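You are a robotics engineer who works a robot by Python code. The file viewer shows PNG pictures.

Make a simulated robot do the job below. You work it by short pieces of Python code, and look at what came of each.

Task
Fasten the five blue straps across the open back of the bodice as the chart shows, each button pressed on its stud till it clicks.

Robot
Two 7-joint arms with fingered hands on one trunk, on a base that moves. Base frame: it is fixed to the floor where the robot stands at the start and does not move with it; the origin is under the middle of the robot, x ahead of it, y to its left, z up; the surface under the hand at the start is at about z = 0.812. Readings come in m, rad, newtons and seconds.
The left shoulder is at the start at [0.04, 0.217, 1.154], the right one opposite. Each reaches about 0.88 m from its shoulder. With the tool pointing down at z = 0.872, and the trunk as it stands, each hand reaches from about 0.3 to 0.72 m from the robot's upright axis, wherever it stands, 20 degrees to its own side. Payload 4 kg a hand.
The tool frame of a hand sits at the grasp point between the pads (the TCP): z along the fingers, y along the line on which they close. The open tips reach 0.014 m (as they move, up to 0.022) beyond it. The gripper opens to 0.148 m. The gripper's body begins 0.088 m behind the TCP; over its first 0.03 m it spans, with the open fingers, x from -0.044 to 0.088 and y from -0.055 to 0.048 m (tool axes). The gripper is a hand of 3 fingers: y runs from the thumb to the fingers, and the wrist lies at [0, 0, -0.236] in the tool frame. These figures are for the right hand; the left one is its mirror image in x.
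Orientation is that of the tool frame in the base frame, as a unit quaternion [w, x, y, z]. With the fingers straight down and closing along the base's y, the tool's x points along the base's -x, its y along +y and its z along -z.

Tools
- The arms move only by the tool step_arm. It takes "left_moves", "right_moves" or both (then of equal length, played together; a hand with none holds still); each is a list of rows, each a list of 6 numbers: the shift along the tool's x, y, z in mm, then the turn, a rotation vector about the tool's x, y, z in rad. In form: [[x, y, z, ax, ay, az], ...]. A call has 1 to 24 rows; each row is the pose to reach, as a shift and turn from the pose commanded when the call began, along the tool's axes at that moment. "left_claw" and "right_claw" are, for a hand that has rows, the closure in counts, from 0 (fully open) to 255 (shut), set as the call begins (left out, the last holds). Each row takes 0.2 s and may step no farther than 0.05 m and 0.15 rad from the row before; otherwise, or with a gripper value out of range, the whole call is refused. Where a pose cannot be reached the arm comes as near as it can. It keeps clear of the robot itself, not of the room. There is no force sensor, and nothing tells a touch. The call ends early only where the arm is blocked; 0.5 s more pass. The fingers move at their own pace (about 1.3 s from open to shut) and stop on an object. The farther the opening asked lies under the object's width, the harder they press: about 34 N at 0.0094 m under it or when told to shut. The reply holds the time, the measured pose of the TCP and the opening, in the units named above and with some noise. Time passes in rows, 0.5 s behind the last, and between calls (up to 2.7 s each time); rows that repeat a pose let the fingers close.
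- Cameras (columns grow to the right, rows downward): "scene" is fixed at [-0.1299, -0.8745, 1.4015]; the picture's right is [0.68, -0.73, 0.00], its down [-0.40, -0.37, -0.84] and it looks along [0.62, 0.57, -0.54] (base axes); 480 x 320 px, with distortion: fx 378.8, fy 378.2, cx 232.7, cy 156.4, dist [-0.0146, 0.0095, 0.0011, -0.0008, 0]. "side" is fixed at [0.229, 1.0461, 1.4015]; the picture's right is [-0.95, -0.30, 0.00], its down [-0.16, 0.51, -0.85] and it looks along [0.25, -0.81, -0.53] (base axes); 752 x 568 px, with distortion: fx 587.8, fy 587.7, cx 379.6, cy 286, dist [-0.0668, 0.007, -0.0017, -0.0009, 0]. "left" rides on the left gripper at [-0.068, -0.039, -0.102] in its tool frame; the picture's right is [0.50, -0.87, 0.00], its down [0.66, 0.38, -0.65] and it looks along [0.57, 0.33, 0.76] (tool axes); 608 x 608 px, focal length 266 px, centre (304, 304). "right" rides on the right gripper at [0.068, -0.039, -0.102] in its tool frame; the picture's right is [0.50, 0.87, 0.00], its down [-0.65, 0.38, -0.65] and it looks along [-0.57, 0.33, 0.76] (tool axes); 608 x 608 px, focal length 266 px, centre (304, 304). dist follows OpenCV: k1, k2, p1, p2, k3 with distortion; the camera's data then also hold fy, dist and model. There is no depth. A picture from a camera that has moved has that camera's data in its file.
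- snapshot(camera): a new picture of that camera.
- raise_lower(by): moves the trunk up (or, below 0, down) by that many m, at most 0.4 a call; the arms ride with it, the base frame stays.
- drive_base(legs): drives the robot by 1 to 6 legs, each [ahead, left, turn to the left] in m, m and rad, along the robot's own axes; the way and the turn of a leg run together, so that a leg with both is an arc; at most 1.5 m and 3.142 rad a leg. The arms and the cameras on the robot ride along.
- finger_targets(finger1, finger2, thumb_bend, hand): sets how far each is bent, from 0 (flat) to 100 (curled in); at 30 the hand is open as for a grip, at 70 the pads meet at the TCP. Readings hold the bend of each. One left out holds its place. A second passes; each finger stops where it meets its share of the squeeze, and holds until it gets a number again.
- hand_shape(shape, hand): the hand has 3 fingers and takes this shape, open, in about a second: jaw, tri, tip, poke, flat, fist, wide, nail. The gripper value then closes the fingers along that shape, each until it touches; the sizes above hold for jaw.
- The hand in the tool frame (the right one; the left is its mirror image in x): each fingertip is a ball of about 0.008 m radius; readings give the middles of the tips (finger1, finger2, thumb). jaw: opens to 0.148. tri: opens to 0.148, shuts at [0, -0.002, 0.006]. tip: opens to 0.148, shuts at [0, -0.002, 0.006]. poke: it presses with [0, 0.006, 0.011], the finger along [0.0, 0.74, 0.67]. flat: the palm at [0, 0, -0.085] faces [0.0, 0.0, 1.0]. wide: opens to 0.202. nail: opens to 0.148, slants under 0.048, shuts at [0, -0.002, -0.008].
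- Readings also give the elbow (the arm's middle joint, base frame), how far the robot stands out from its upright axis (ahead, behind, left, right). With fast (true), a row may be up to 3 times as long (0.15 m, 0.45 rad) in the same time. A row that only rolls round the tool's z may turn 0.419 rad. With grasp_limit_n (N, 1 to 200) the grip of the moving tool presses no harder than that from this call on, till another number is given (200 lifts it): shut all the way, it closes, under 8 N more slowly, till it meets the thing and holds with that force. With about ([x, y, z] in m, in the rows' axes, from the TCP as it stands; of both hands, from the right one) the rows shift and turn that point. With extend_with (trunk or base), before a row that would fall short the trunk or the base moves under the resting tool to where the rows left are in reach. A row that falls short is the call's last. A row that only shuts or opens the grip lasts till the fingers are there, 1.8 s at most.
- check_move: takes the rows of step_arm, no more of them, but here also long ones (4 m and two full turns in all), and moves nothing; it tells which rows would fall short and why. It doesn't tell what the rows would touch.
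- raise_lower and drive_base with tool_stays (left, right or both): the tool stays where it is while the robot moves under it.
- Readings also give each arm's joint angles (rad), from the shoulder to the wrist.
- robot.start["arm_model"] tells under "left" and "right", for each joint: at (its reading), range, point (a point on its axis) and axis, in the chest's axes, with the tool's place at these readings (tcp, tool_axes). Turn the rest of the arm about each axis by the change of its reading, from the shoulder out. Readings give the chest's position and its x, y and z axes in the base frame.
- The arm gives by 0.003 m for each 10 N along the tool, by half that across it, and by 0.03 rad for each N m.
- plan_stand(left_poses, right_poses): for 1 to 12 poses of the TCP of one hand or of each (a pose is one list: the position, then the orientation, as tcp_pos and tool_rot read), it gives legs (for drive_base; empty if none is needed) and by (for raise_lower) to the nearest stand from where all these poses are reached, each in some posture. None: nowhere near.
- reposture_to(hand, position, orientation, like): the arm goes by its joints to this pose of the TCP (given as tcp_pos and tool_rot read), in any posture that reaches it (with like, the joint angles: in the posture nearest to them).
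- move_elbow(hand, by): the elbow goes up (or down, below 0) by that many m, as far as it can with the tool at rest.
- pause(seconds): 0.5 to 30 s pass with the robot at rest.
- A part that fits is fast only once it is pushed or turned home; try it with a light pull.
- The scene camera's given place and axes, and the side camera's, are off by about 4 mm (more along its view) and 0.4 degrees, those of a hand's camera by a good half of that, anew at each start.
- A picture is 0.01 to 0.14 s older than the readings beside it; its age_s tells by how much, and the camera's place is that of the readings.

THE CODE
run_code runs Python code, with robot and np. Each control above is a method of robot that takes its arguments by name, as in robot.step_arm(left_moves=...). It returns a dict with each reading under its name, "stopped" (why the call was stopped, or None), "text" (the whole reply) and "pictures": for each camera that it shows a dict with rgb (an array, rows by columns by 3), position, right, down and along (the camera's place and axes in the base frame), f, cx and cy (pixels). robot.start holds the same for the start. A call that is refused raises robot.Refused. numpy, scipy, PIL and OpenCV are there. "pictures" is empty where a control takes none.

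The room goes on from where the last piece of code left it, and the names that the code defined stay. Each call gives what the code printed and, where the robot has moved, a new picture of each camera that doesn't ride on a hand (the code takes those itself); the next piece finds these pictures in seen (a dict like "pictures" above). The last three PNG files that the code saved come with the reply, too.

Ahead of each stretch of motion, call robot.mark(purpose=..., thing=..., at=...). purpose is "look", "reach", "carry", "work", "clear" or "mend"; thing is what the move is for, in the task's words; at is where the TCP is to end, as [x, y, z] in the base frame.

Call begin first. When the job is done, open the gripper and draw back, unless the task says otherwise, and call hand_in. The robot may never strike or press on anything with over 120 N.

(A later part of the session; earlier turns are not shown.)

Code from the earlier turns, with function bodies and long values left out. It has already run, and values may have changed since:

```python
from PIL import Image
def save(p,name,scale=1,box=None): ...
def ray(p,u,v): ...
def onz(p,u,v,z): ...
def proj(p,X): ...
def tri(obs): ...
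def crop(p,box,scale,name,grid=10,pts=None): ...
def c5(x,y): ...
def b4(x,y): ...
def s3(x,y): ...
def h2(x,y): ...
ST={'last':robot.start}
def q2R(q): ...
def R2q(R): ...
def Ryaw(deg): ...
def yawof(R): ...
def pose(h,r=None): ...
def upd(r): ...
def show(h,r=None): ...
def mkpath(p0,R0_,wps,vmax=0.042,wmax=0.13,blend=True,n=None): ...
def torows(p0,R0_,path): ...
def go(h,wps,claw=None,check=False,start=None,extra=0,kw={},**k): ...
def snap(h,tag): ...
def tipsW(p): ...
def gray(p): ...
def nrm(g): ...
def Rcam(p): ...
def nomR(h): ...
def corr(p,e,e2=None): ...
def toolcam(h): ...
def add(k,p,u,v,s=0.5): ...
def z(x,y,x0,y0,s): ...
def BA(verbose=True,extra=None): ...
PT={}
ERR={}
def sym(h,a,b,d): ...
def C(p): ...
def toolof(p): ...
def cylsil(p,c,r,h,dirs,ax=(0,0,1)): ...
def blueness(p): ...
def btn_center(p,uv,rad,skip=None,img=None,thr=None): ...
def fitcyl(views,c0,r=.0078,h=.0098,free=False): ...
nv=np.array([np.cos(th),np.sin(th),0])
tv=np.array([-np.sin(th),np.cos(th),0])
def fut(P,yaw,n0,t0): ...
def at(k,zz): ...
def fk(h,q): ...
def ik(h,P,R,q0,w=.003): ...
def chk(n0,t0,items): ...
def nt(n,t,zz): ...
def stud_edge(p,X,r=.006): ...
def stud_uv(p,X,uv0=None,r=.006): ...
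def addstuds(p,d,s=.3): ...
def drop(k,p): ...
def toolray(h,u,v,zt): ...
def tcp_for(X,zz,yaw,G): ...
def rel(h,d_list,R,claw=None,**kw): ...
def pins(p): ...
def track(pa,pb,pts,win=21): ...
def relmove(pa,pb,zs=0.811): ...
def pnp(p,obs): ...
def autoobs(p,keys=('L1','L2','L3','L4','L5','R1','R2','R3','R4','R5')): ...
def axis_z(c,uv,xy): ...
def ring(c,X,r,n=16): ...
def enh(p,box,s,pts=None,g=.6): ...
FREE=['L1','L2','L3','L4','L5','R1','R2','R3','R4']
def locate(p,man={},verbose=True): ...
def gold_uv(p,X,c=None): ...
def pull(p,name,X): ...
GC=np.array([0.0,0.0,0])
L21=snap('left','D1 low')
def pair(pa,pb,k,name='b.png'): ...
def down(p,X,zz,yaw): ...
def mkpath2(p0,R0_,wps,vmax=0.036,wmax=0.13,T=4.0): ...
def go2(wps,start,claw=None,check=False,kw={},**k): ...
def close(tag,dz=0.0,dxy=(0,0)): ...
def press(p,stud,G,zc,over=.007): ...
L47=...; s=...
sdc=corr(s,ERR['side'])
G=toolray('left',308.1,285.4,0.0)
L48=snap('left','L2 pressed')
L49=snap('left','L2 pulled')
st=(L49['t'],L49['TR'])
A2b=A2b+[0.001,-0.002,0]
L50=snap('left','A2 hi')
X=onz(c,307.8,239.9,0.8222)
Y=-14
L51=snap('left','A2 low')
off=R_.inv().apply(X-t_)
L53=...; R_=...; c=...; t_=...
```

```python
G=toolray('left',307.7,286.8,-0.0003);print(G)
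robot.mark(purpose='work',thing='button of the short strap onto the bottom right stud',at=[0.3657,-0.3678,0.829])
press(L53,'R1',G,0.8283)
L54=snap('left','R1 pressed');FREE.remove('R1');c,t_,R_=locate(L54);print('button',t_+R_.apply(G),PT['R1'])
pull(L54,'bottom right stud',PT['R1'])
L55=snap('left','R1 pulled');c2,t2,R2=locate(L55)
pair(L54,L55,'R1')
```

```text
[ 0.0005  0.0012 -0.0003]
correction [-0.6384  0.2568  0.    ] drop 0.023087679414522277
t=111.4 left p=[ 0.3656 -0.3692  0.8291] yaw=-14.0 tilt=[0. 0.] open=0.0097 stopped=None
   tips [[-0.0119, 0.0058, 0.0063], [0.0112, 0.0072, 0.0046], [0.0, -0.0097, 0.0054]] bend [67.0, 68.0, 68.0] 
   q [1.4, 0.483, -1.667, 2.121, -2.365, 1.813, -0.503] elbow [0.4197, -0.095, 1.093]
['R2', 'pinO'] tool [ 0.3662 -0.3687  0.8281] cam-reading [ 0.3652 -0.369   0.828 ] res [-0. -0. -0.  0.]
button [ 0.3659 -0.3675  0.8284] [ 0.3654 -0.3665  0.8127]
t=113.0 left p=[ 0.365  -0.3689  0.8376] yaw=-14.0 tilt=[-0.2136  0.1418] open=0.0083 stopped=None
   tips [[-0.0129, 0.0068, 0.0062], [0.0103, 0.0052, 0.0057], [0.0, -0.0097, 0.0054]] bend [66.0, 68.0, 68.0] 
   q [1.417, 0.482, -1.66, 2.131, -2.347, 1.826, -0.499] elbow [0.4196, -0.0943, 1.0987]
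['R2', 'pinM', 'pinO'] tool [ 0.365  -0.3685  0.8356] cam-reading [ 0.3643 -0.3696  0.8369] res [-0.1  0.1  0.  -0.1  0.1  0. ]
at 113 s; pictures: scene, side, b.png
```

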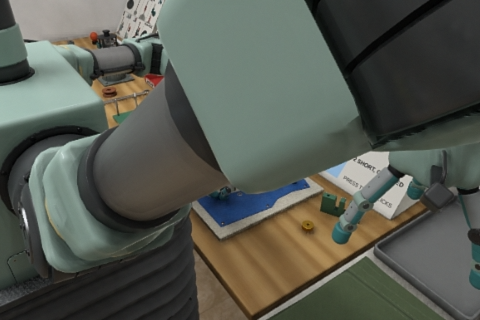

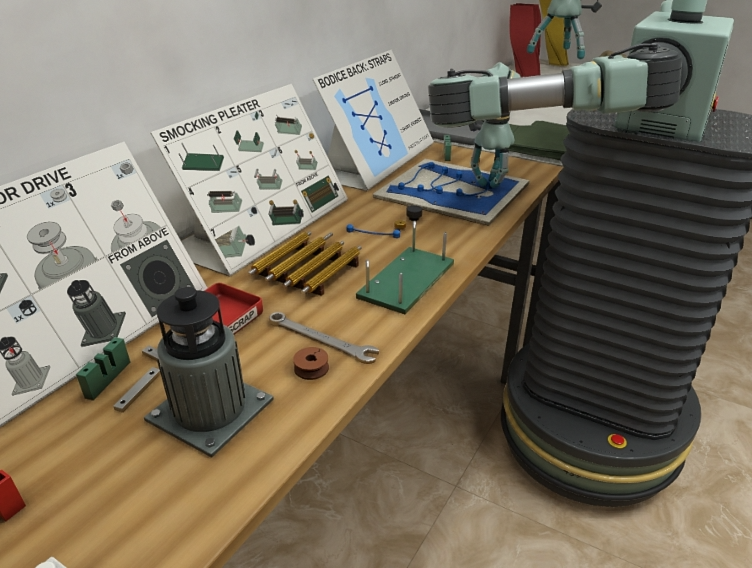

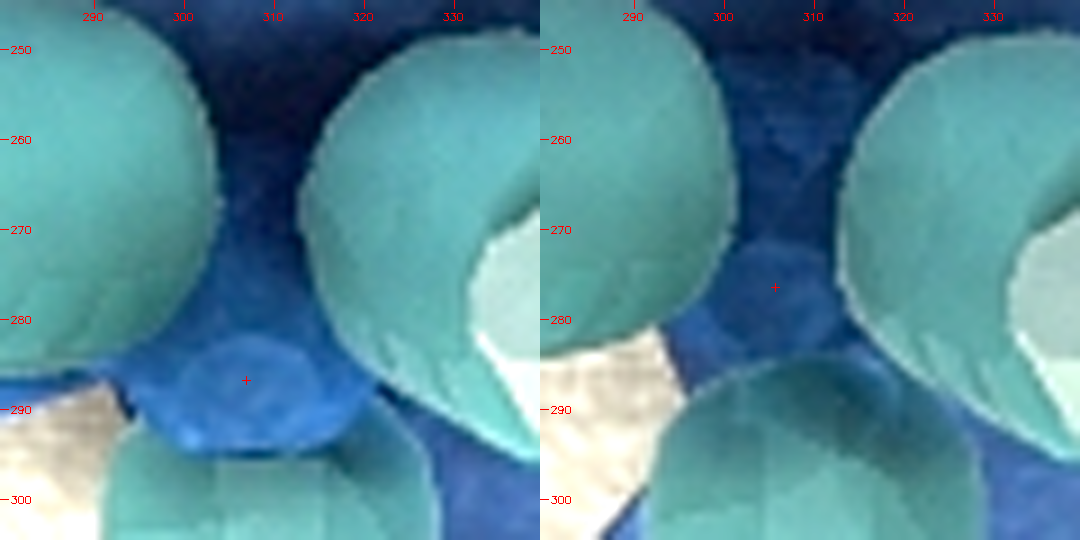

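```python
robot.mark(purpose='reach',thing='button of the last short blue strap',at=[0.632,-0.063,0.816])
st=(L55['t'],L55['TR']);print(PT['C2'])
wps=[(st[0]+[0.003,0.003,0.055],Ryaw(-14)),(at('C2',0.895)+[-0.025,-0.03,0],Ryaw(-22)),(at('C2',0.858),Ryaw(-22))]
go2(wps,st,check=True,T=2.5,vmax=0.042)
r=go2(wps,st,claw=204,T=2.5,vmax=0.042,kw=dict(grasp_limit_n=20))
L56=snap('left','C2 hi');print(toolof(L56)[0])
crop(L56,(260,190,360,290),10,'b.png',pts=[proj(C(L56),PT['C2'])]);save(L56,'a.png',2)
```

```text
[ 0.6318 -0.0621  0.8064]
14 every row is in reach
t=117.0 left p=[ 0.6322 -0.0631  0.8613] yaw=-21.8 tilt=[0.0217 0.1125] open=0.0288 stopped=None
   tips [[-0.0195, 0.0114, 0.006], [0.021, 0.0114, 0.0058], [0.0005, -0.0229, 0.0058]] bend [62.0, 62.0, 62.0] 
   q [1.576, 0.88, -1.778, 1.15, -1.988, 1.658, -1.96] elbow [0.3725, 0.0388, 1.1487]
[ 0.6316 -0.0645  0.8603]
at 117 s; pictures: scene, side, b.png, a.png
```

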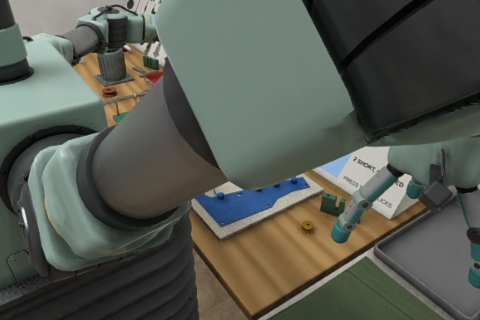

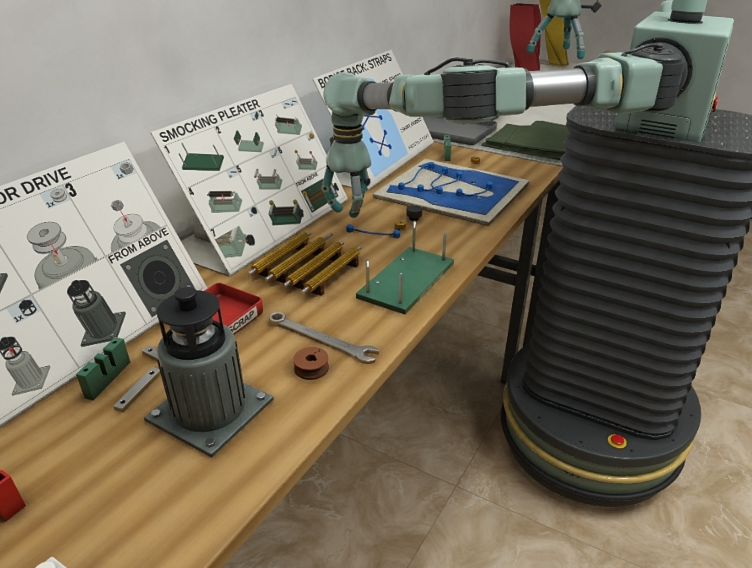

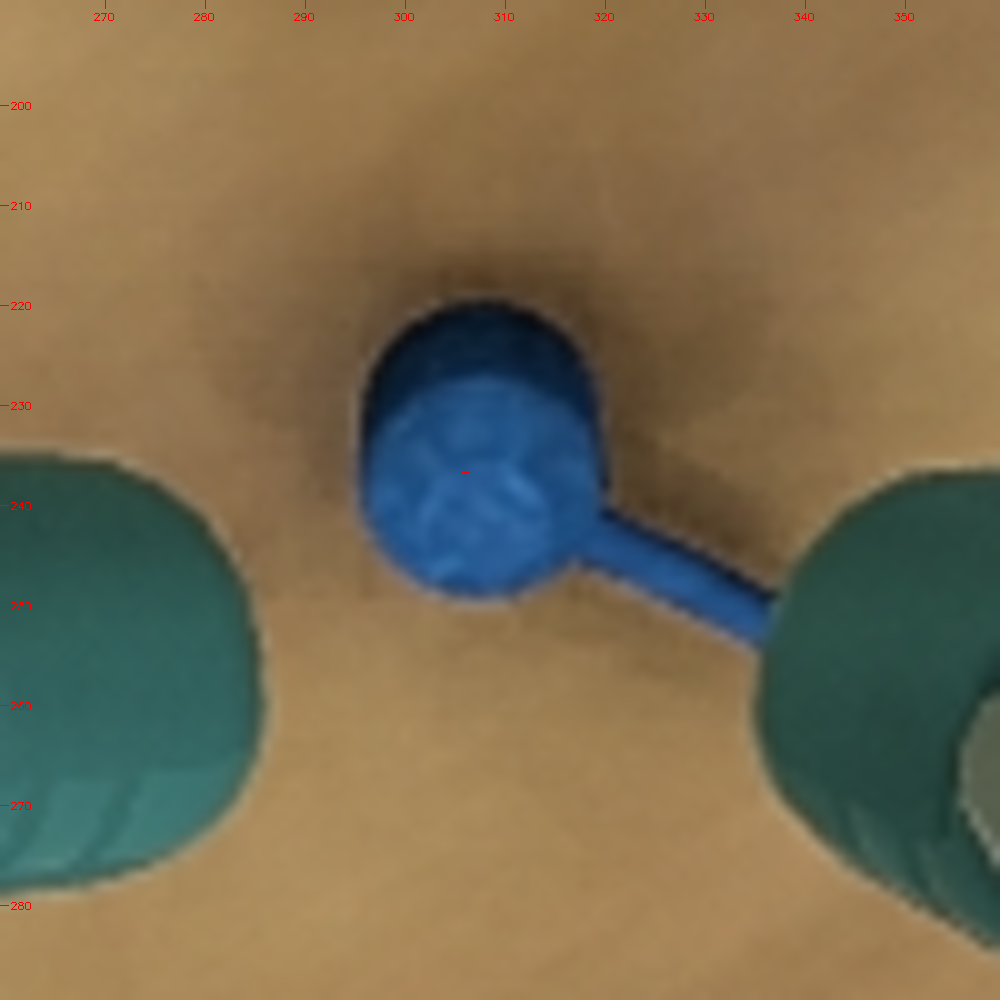

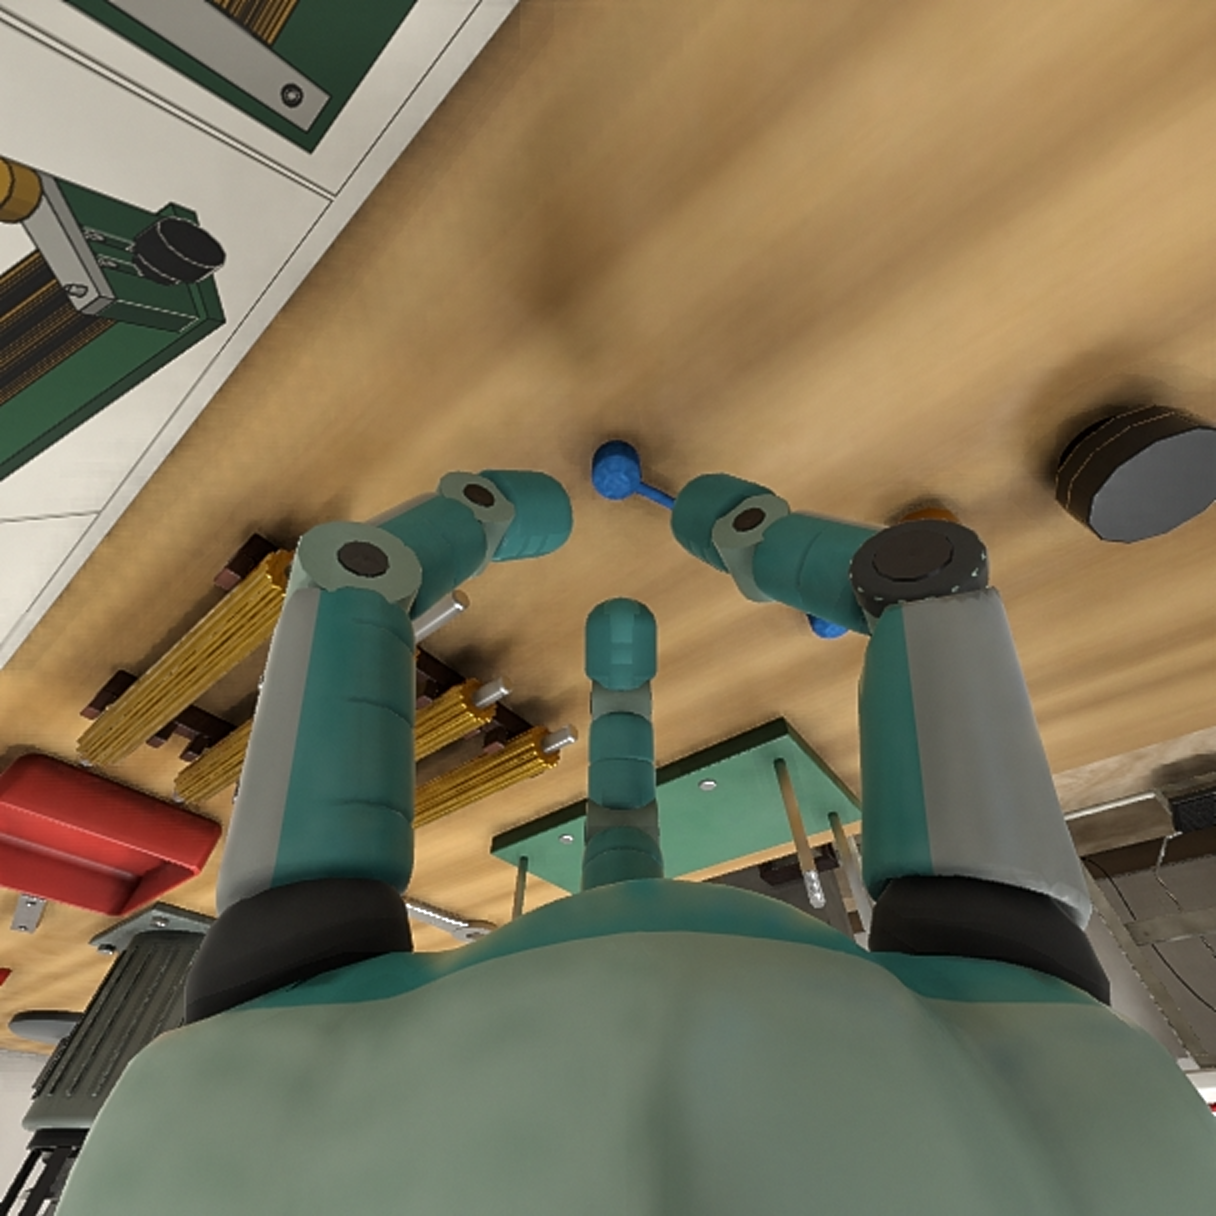

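```python
X=onz(C(L56),307.9,238.0,0.8100);print(X)
down(L56,X,0.8142,-22)
L57=snap('left','C2 low');print(toolof(L57)[0])
Image.fromarray(np.hstack([enh(p,(280,245,340,305),10,g=.8) for p in (L57,L21)])).save('b.png')
```

```text
[ 0.6315 -0.0637  0.81  ]
t=118.7 left p=[ 0.6323 -0.061   0.8166] yaw=-22.4 tilt=[ 0.2026 -0.1569] open=0.0288 stopped=None
   tips [[-0.0195, 0.0114, 0.006], [0.021, 0.0114, 0.0058], [0.0005, -0.0229, 0.0058]] bend [62.0, 62.0, 62.0] 
   q [1.477, 0.864, -1.754, 1.105, -1.969, 1.557, -1.951] elbow [0.3759, 0.0345, 1.1262]
[ 0.6325 -0.0614  0.8145]
at 119 s; pictures: scene, side, b.png
```

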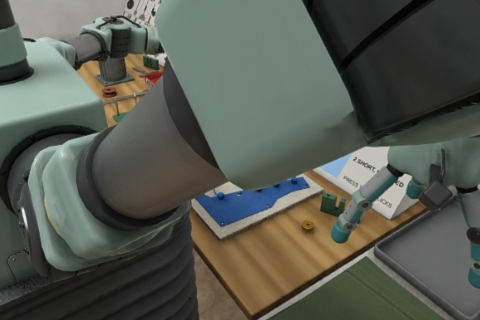

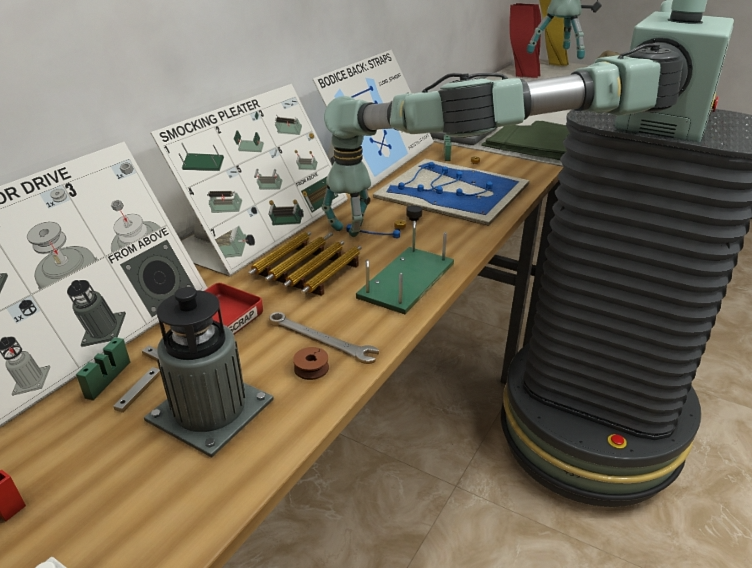

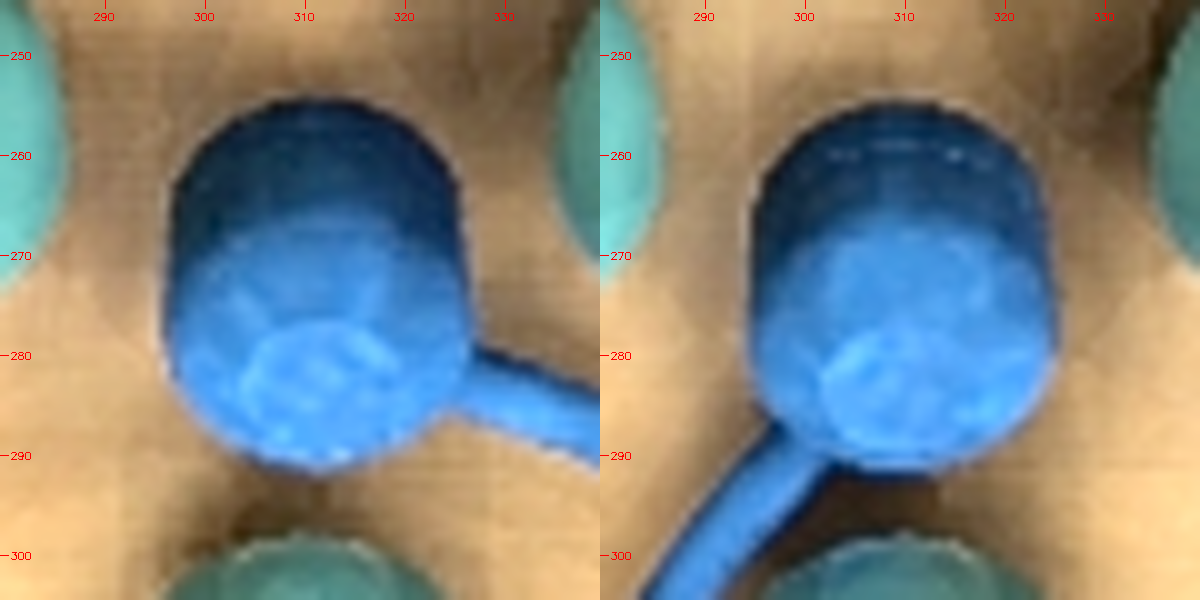

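```python
L58=close('C2 grip',0.0003)
robot.mark(purpose='carry',thing='last short blue strap',at=[0.3815,-0.3002,0.829])
st=toolof(L58);land=nt(0.494,-0.246,0);Y=-3
wps=[(st[0]+[-0.004,0,0.035],Ryaw(-22)),([0.595,-0.063,0.895],Ryaw(-22)),([0.55,-0.066,0.945],Ryaw(-20)),([0.538,-0.085,0.985],Ryaw(-18)),(land+[0,0,0.975],Ryaw(-8)),(land+[0,0,0.895],Ryaw(-5)),tcp_for(PT['L1'],0.852,Y,np.array([.0003,.0007,0]))]
path=go2(wps,st,check=True,vmax=0.034,T=3.3)
print(np.array([p for p,_ in path]))
if ST['last']['left_opening']>0.005:
    r=go2(wps,st,vmax=0.034,T=3.3)
    L59=snap('left','L1 hover');c,t_,R_=locate(L59)
    crop(L59,(260,210,360,310),10,'b.png',pts=ring(c,PT['L1'],.0064));save(L59,'a.png',2)
    s=snap('side','');crop(s,(400,140,520,215),10,'c.png')
```

```text
t=120.2 left p=[ 0.6321 -0.0611  0.8163] yaw=-22.4 tilt=[ 0.2248 -0.0445] open=0.0112 stopped=None
   tips [[-0.0098, 0.0064, 0.0057], [0.0106, 0.0061, 0.0054], [-0.0005, -0.0126, 0.0053]] bend [68.0, 68.0, 67.0] 
   q [1.477, 0.866, -1.754, 1.107, -1.969, 1.555, -1.95] elbow [0.3754, 0.036, 1.1235]
[ 0.6322 -0.0615  0.8142]
23 every row is in reach
[[ 0.6316 -0.0615  0.8194]
 [ 0.6277 -0.0616  0.8335]
 [ 0.6181 -0.062   0.8555]
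 [ 0.6024 -0.0628  0.8827]
 [ 0.5821 -0.064   0.9085]
 [ 0.5634 -0.068   0.9343]
 [ 0.5478 -0.0773  0.9579]
 [ 0.5349 -0.0951  0.9741]
 [ 0.5234 -0.1203  0.9823]
 [ 0.5109 -0.1499  0.9825]
 [ 0.4981 -0.1804  0.9814]
 [ 0.4854 -0.2108  0.9802]
 [ 0.4727 -0.2412  0.9791]
 [ 0.46   -0.2716  0.9779]
 [ 0.4473 -0.3019  0.9766]
 [ 0.4371 -0.3264  0.9693]
 [ 0.4306 -0.3419  0.9525]
 [ 0.4264 -0.3468  0.9275]
 [ 0.4192 -0.3397  0.9002]
 [ 0.4068 -0.327   0.8775]
 [ 0.3935 -0.3133  0.8631]
 [ 0.3847 -0.3042  0.8549]
 [ 0.3816 -0.3011  0.852 ]]
t=126.0 left p=[ 0.3813 -0.3002  0.8542] yaw=-3.0 tilt=[0.1175 0.1115] open=0.0112 stopped=None
   tips [[-0.0112, 0.0057, 0.0062], [0.0106, 0.0061, 0.0054], [-0.0005, -0.0126, 0.0053]] bend [68.0, 68.0, 67.0] 
   q [1.456, 0.691, -1.646, 2.218, -2.309, 1.826, -0.433] elbow [0.4028, -0.0221, 1.1124]
['L1', 'R2', 'pinM', 'pinO'] tool [ 0.3816 -0.3001  0.8519] cam-reading [ 0.38   -0.3008  0.8523] res [-0.1  0.1 -0.1  0.2  0.  -0.2  0.2 -0.2]
at 126 s; pictures: scene, side, b.png, a.png, c.png
```

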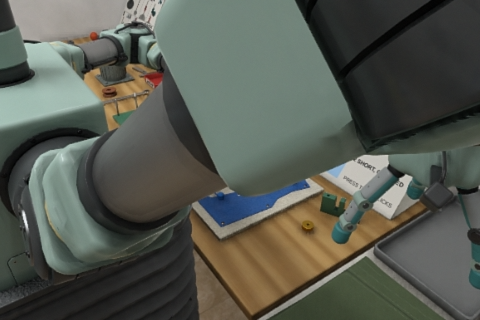

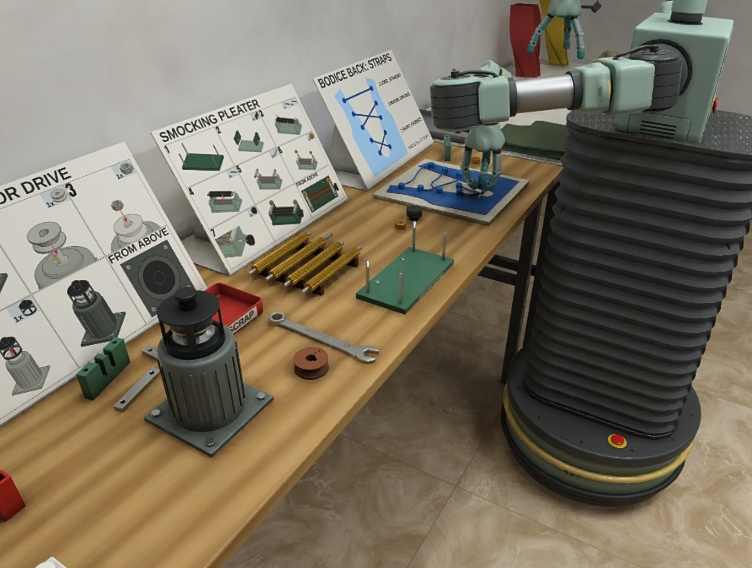

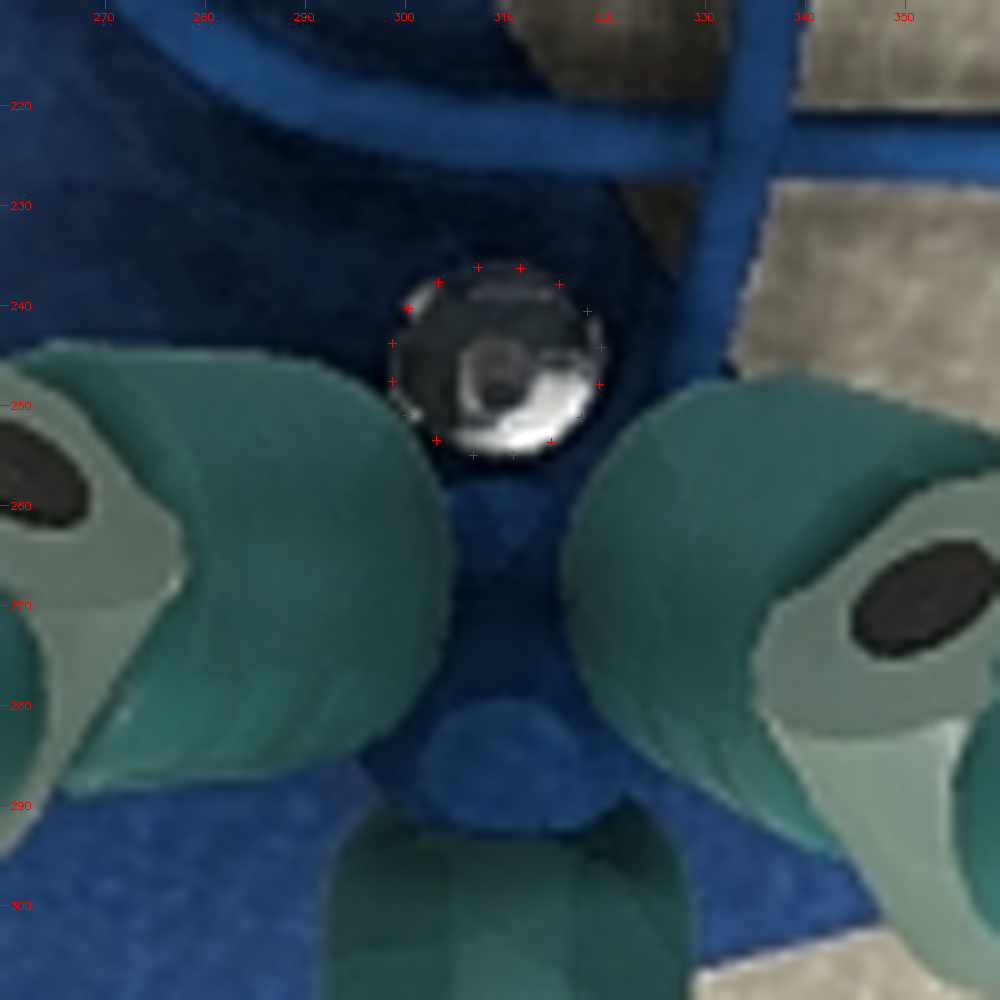

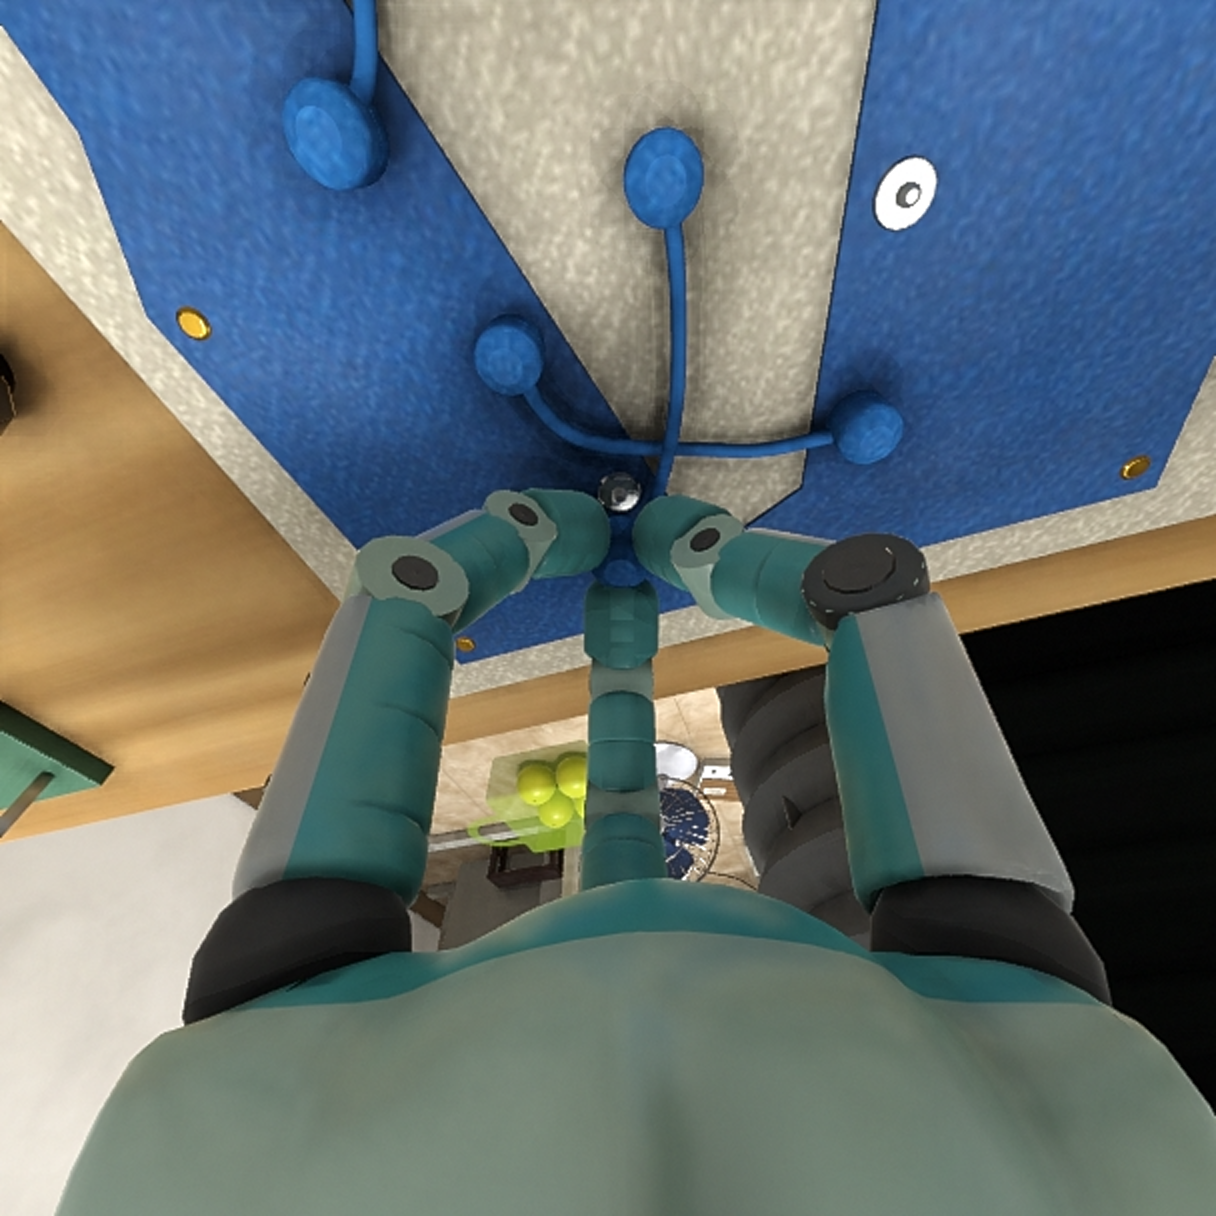

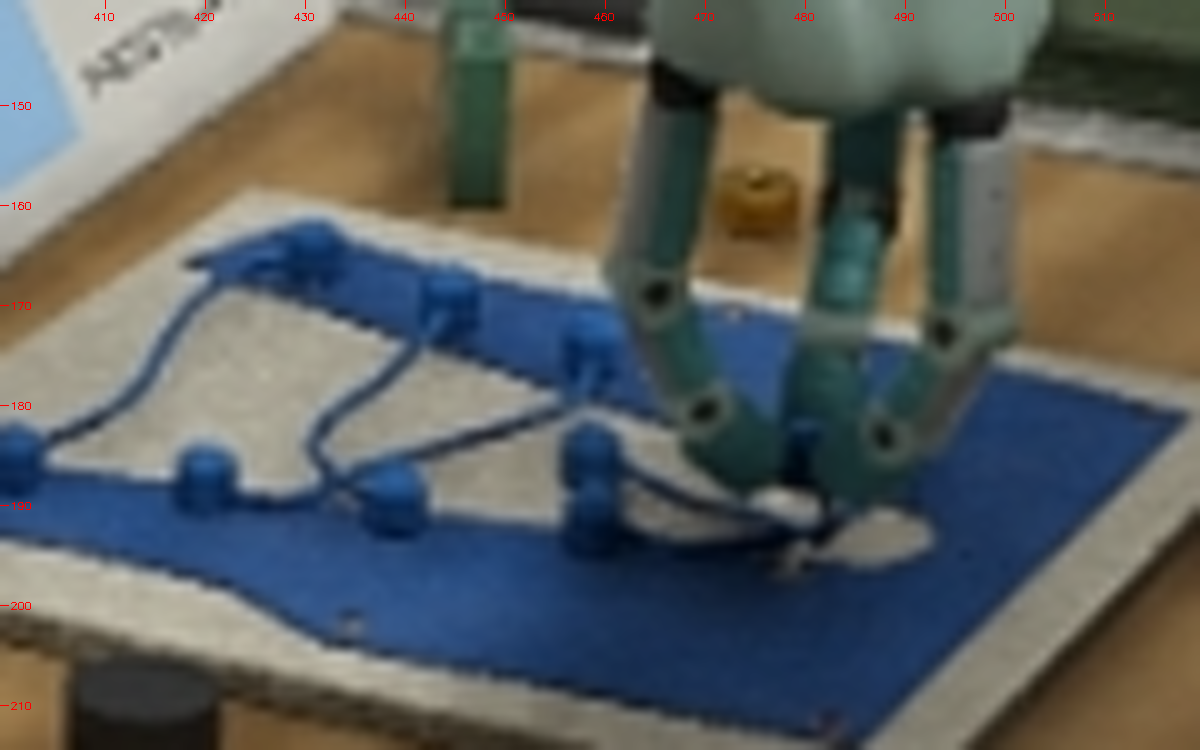

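```python
C1b=onz(c,*h2(663,178),0.8222);print('free end',C1b,C1b@nv,C1b@tv)
G=toolray('left',309.9,285.6,-0.0002);print(G)
robot.mark(purpose='work',thing='button of the last short strap onto the bottom left stud',at=[0.382,-0.300,0.829])
press(L59,'L1',G,0.8287)
L60=snap('left','L1 pressed');FREE.remove('L1');c,t_,R_=locate(L60);print('button',t_+R_.apply(G),PT['L1'])
pull(L60,'bottom left stud',PT['L1'])
L61=snap('left','L1 pulled');c2,t2,R2=locate(L61)
pair(L60,L61,'L1');save(L61,'a.png',2)
```

```text
free end [ 0.4394 -0.3468  0.8222] 0.5048537740584431 -0.2417361478578727
[ 0.0005 -0.0001 -0.0002]
correction [-0.0939  0.2144  0.    ] drop 0.023206010109091846
t=127.6 left p=[ 0.3813 -0.301   0.8315] yaw=-3.0 tilt=[ 0.3406 -0.1234] open=0.0119 stopped=None
   tips [[-0.0095, 0.0074, 0.0061], [0.0108, 0.0073, 0.005], [0.0001, -0.0108, 0.0054]] bend [68.0, 68.0, 67.0] 
   q [1.412, 0.688, -1.67, 2.199, -2.354, 1.789, -0.426] elbow [0.3996, -0.0236, 1.1001]
['R2', 'pin', 'pinM'] tool [ 0.3819 -0.3     0.8304] cam-reading [ 0.3811 -0.3014  0.8312] res [ 0.1 -0.1 -1.1 -0.1  0.1  0.1]
button [ 0.3814 -0.3     0.8306] [ 0.3813 -0.3003  0.813 ]
t=129.2 left p=[ 0.3826 -0.3002  0.8362] yaw=-3.0 tilt=[0.1175 0.1115] open=0.0111 stopped=None
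   tips [[-0.0109, 0.0063, 0.0055], [0.0095, 0.0053, 0.0046], [-0.0003, -0.0118, 0.0051]] bend [67.0, 69.0, 67.0] 
   q [1.424, 0.688, -1.665, 2.206, -2.34, 1.801, -0.424] elbow [0.401, -0.0203, 1.1033]
['R2', 'pin', 'pinM', 'pinO'] tool [ 0.3821 -0.3004  0.8357] cam-reading [ 0.3811 -0.3016  0.8364] res [-0.   0.2 -0.8 -0.1  0.1 -0.   0.2 -0.2]
at 129 s; pictures: scene, side, b.png, a.png
```

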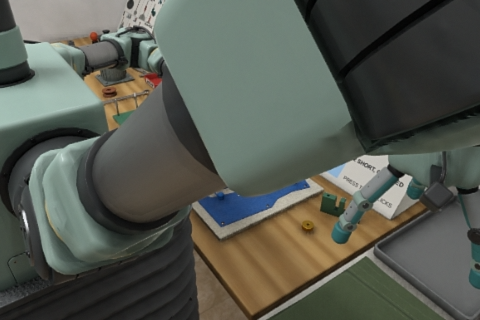

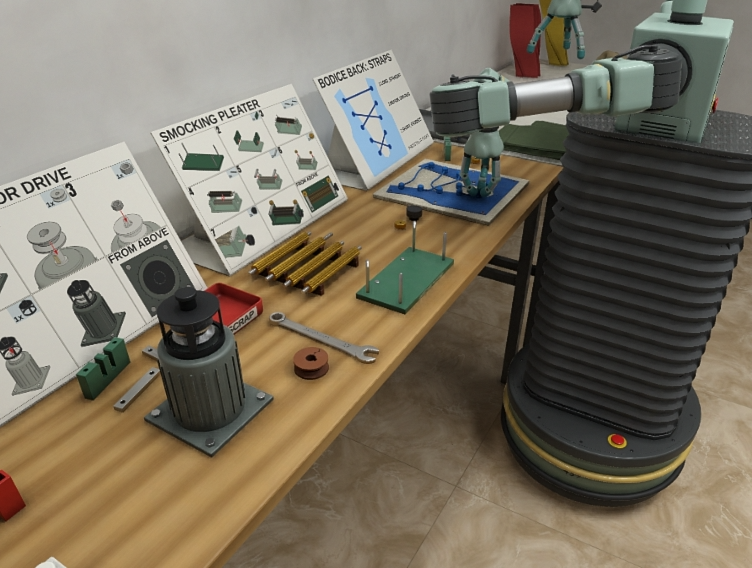

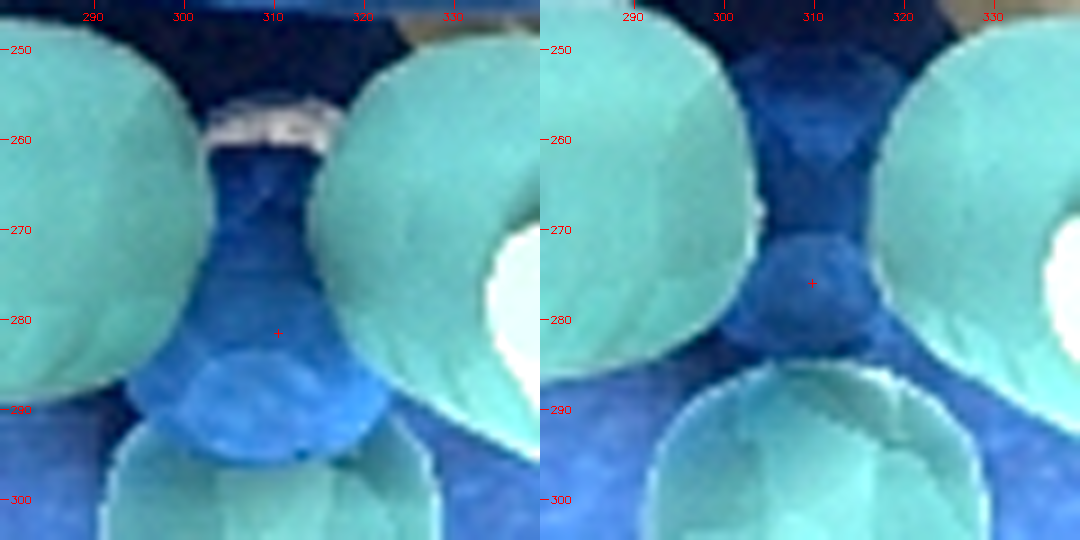

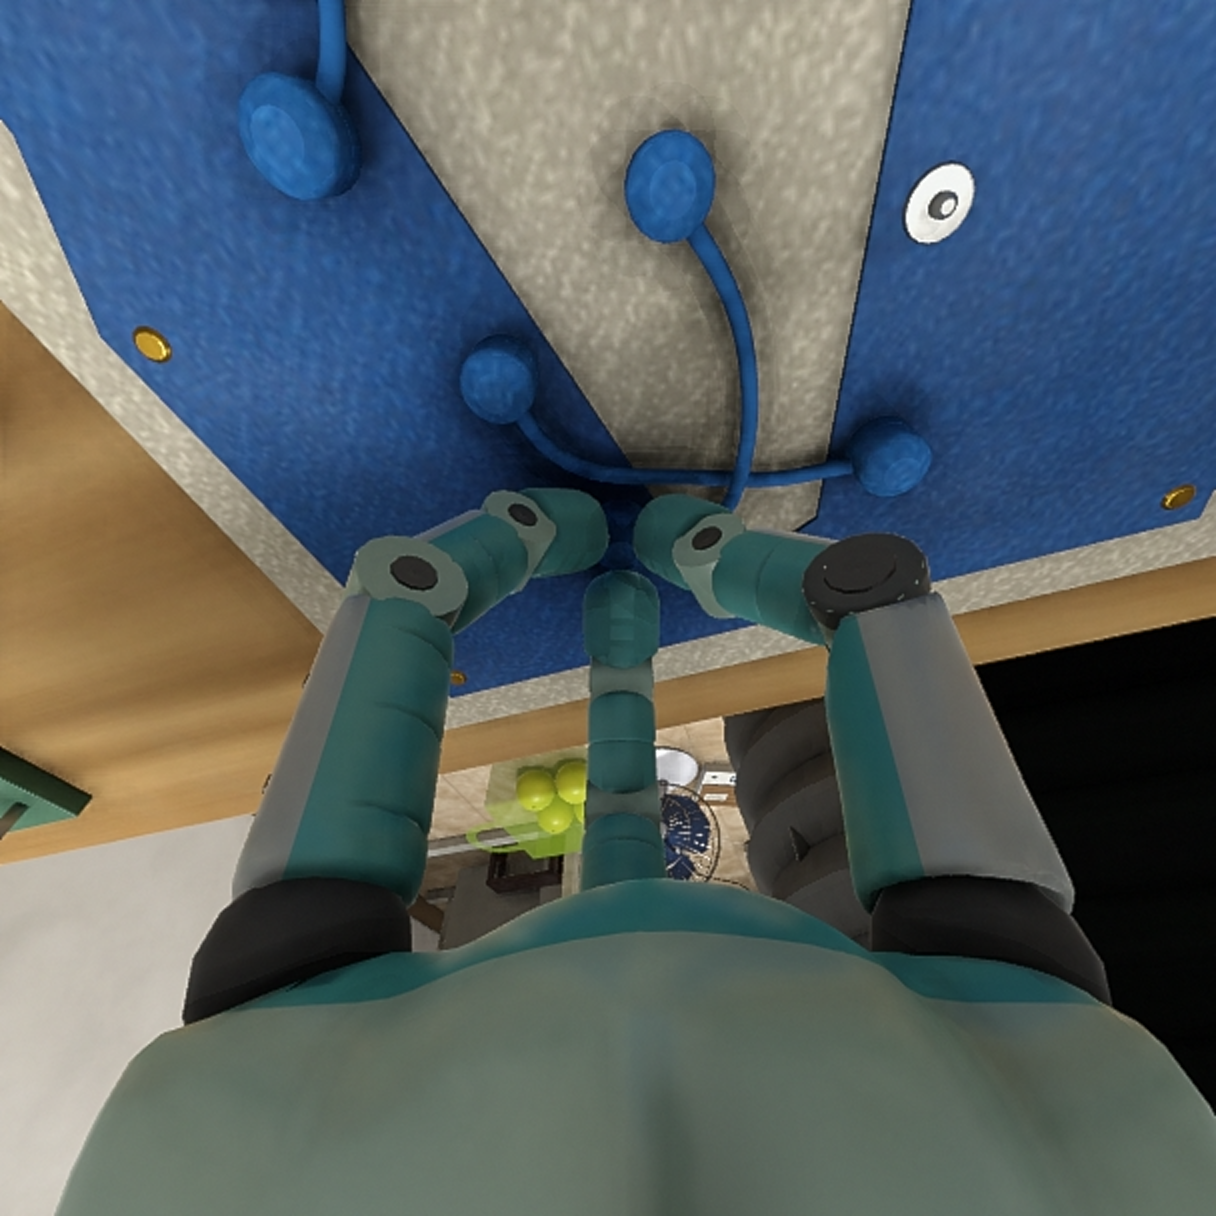

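```python
robot.mark(purpose='mend',thing='button on the bottom left stud, pressed again',at=[0.382,-0.300,0.829])
t_,R_=L61['t'],L61['TR']
print('dome now',axis_z(L61['c'],(310.1,276.6),PT['L1']),'when pressed',axis_z(L60['c'],(308.5,289.5),PT['L1']))
d=np.r_[(PT['L1']-t_)[:2],0.8292-t_[2]]
r=rel('left',[d*[.5,.5,0],d*[1,1,.5],d],R_,claw=210,grasp_limit_n=20)
L62=snap('left','L1 regrip open');c,t_,R_=locate(L62)
crop(L62,(260,230,360,330),10,'b.png',pts=[proj(c,PT['L1']+[0,0,.0143])]+list(ring(c,PT['L1']*[1,1,0]+[0,0,.8122],.0079)))
```

```text
dome now (np.float64(0.8278), 0.18) when pressed (np.float64(0.8338), 1.0)
t=131.2 left p=[ 0.3807 -0.3003  0.8295] yaw=-3.1 tilt=[0.0062 0.229 ] open=0.0263 stopped=None
   tips [[-0.0178, 0.0101, 0.0062], [0.0181, 0.0099, 0.0045], [0.0004, -0.022, 0.0063]] bend [63.0, 64.0, 63.0] 
   q [1.41, 0.686, -1.672, 2.201, -2.353, 1.791, -0.422] elbow [0.4013, -0.0223, 1.0974]
['R2', 'pin', 'pinM'] tool [ 0.3812 -0.3005  0.8285] cam-reading [ 0.3805 -0.3019  0.8293] res [ 0.   0.  -0.1 -0.1  0.   0. ]
at 131 s; pictures: scene, side, b.png
```

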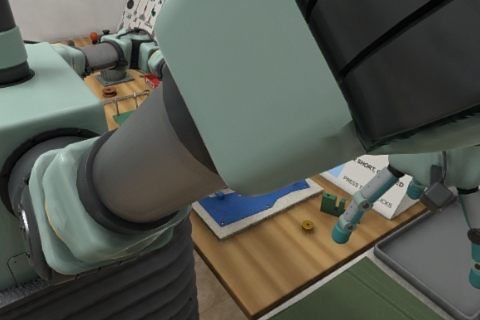

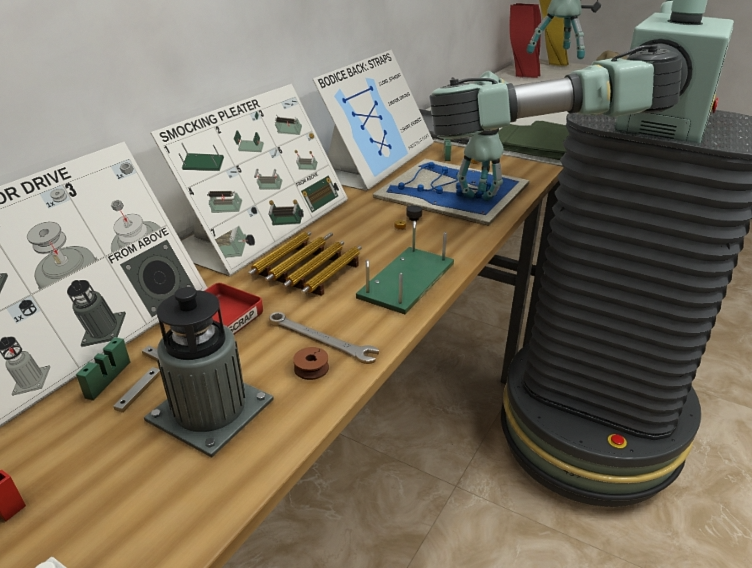

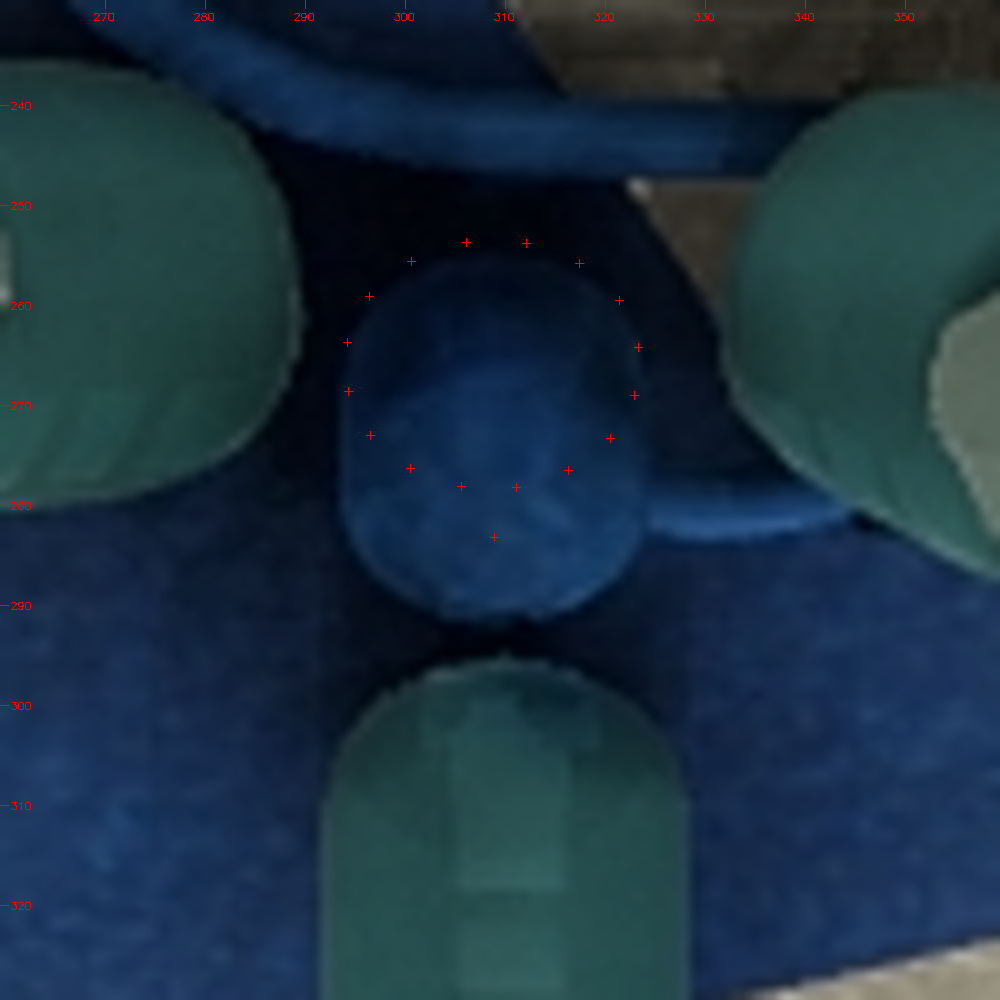

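```python
L63=close('L1 regrip',0.0012)
r=rel('left',[[0,0,-.003],[0,0,-.006],[0,0,-.008],[0,0,-.008]],R_)
L64=snap('left','L1 pressed 2');c,t_,R_=locate(L64)
pull(L64,'bottom left stud',PT['L1'])
L65=snap('left','L1 pulled 2');c2,t2,R2=locate(L65)
locate(L63)
ims=[enh(p,(280,245,340,305),7,[proj(p['c'],PT['L1']+[0,0,.0145])],g=.8) for p in(L63,L64,L65)]
Image.fromarray(np.hstack(ims)).save('b.png')
```

```text
t=132.4 left p=[ 0.3809 -0.3004  0.8307] yaw=-3.0 tilt=[-0.1086  0.232 ] open=0.0134 stopped=None
   tips [[-0.013, 0.0076, 0.0055], [0.01, 0.0056, 0.0066], [0.0002, -0.0144, 0.0048]] bend [66.0, 68.0, 66.0] 
   q [1.414, 0.688, -1.672, 2.204, -2.351, 1.792, -0.422] elbow [0.4006, -0.0235, 1.1022]
[ 0.3801 -0.3016  0.8314]
t=133.4 left p=[ 0.3812 -0.3013  0.8297] yaw=-3.1 tilt=[0.1176 0.1114] open=0.0141 stopped=None
   tips [[-0.0107, 0.008, 0.0053], [0.0082, 0.0041, 0.0046], [-0.0003, -0.0128, 0.004]] bend [68.0, 70.0, 66.0] 
   q [1.407, 0.686, -1.674, 2.201, -2.356, 1.787, -0.422] elbow [0.3997, -0.0236, 1.0955]
['R2', 'pin', 'pinM'] tool [ 0.3807 -0.3002  0.8277] cam-reading [ 0.3807 -0.301   0.8277] res [ 0.  -0.  -0.2 -0.1  0.1  0. ]
t=134.9 left p=[ 0.3801 -0.3     0.8366] yaw=-3.0 tilt=[0.003  0.1145] open=0.013 stopped=None
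   tips [[-0.0114, 0.0061, 0.0048], [0.0083, 0.0054, 0.0049], [0.0001, -0.0133, 0.0041]] bend [68.0, 70.0, 66.0] 
   q [1.426, 0.689, -1.665, 2.21, -2.339, 1.801, -0.424] elbow [0.4019, -0.0187, 1.1039]
['R2', 'pin', 'pinM', 'pinO'] tool [ 0.3809 -0.2995  0.8361] cam-reading [ 0.3794 -0.3003  0.8367] res [-0.2  0.3  0.1  0.  -0.  -0.2  0.2 -0.1]
['R2', 'pin', 'pinM'] tool [ 0.3807 -0.2996  0.8298] cam-reading [ 0.3801 -0.3016  0.8314] res [-0.   0.   0.1  0.1 -0.  -0.1]
at 135 s; pictures: scene, side, b.png
```

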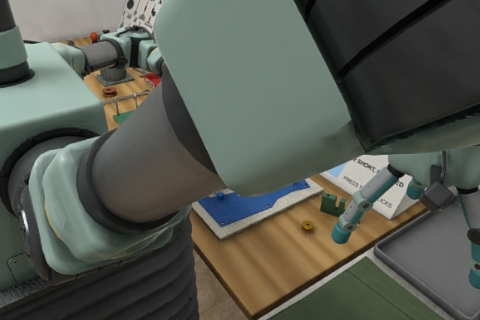

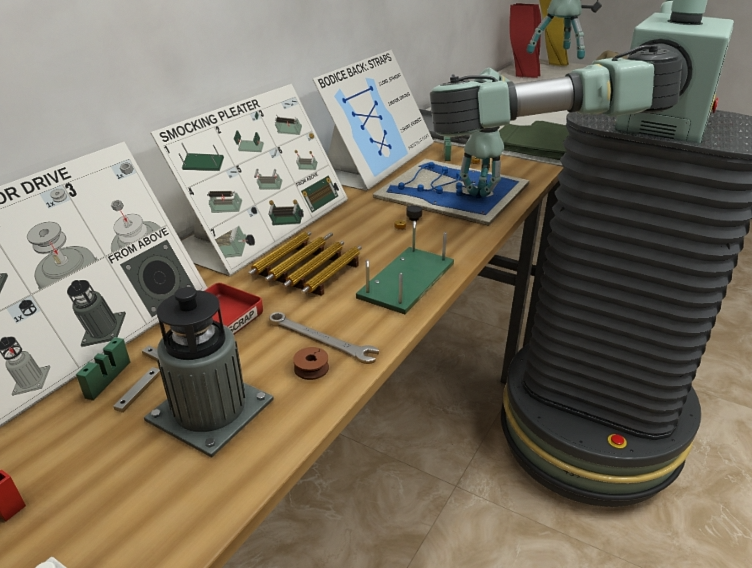

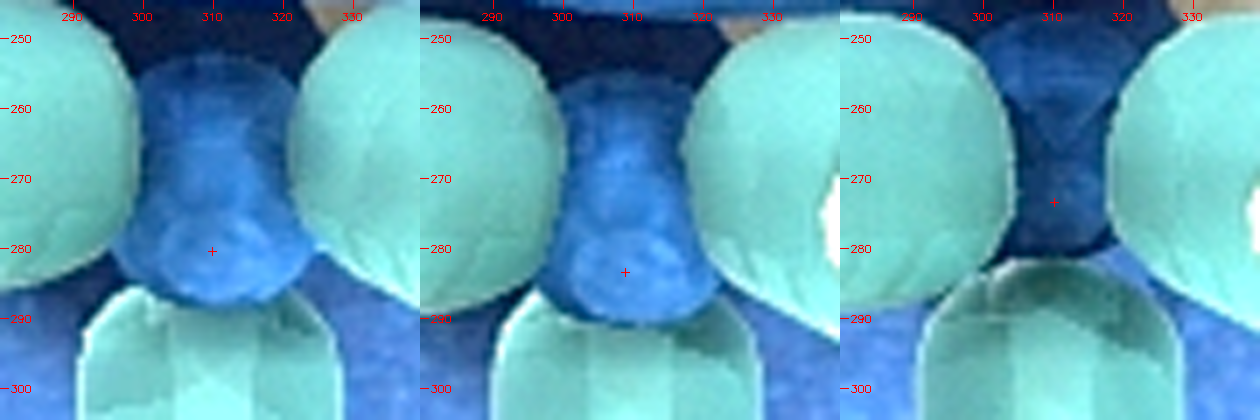

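```python
robot.mark(purpose='reach',thing='free button of the last short strap',at=[0.439,-0.347,0.828])
st=(L65['t'],L65['TR'])
r=go2([(st[0]+[0.002,-0.002,0.034],Ryaw(-4)),tcp_for(C1b,0.866,-15,GC)],st,claw=204,T=2.5,vmax=0.027,kw=dict(grasp_limit_n=20))
L66=snap('left','C1 hi');c,t_,R_=locate(L66)
crop(L66,(260,190,360,290),10,'b.png',pts=[proj(c,C1b)]);save(L66,'a.png',2)
```

```text
t=136.8 left p=[ 0.4384 -0.3486  0.8671] yaw=-14.7 tilt=[0.0147 0.1136] open=0.0292 stopped=None
   tips [[-0.0198, 0.0107, 0.0063], [0.0195, 0.0115, 0.0043], [0.0002, -0.0223, 0.0062]] bend [62.0, 62.0, 62.0] 
   q [1.506, 0.559, -1.644, 1.946, -2.227, 1.803, -0.77] elbow [0.4194, -0.0694, 1.1285]
['R2', 'pinN', 'pinO'] tool [ 0.4379 -0.348   0.8654] cam-reading [ 0.4379 -0.3506  0.864 ] res [-0.4 -0.1  0.1  0.2  0.1 -0.1]
at 137 s; pictures: scene, side, b.png, a.png
```

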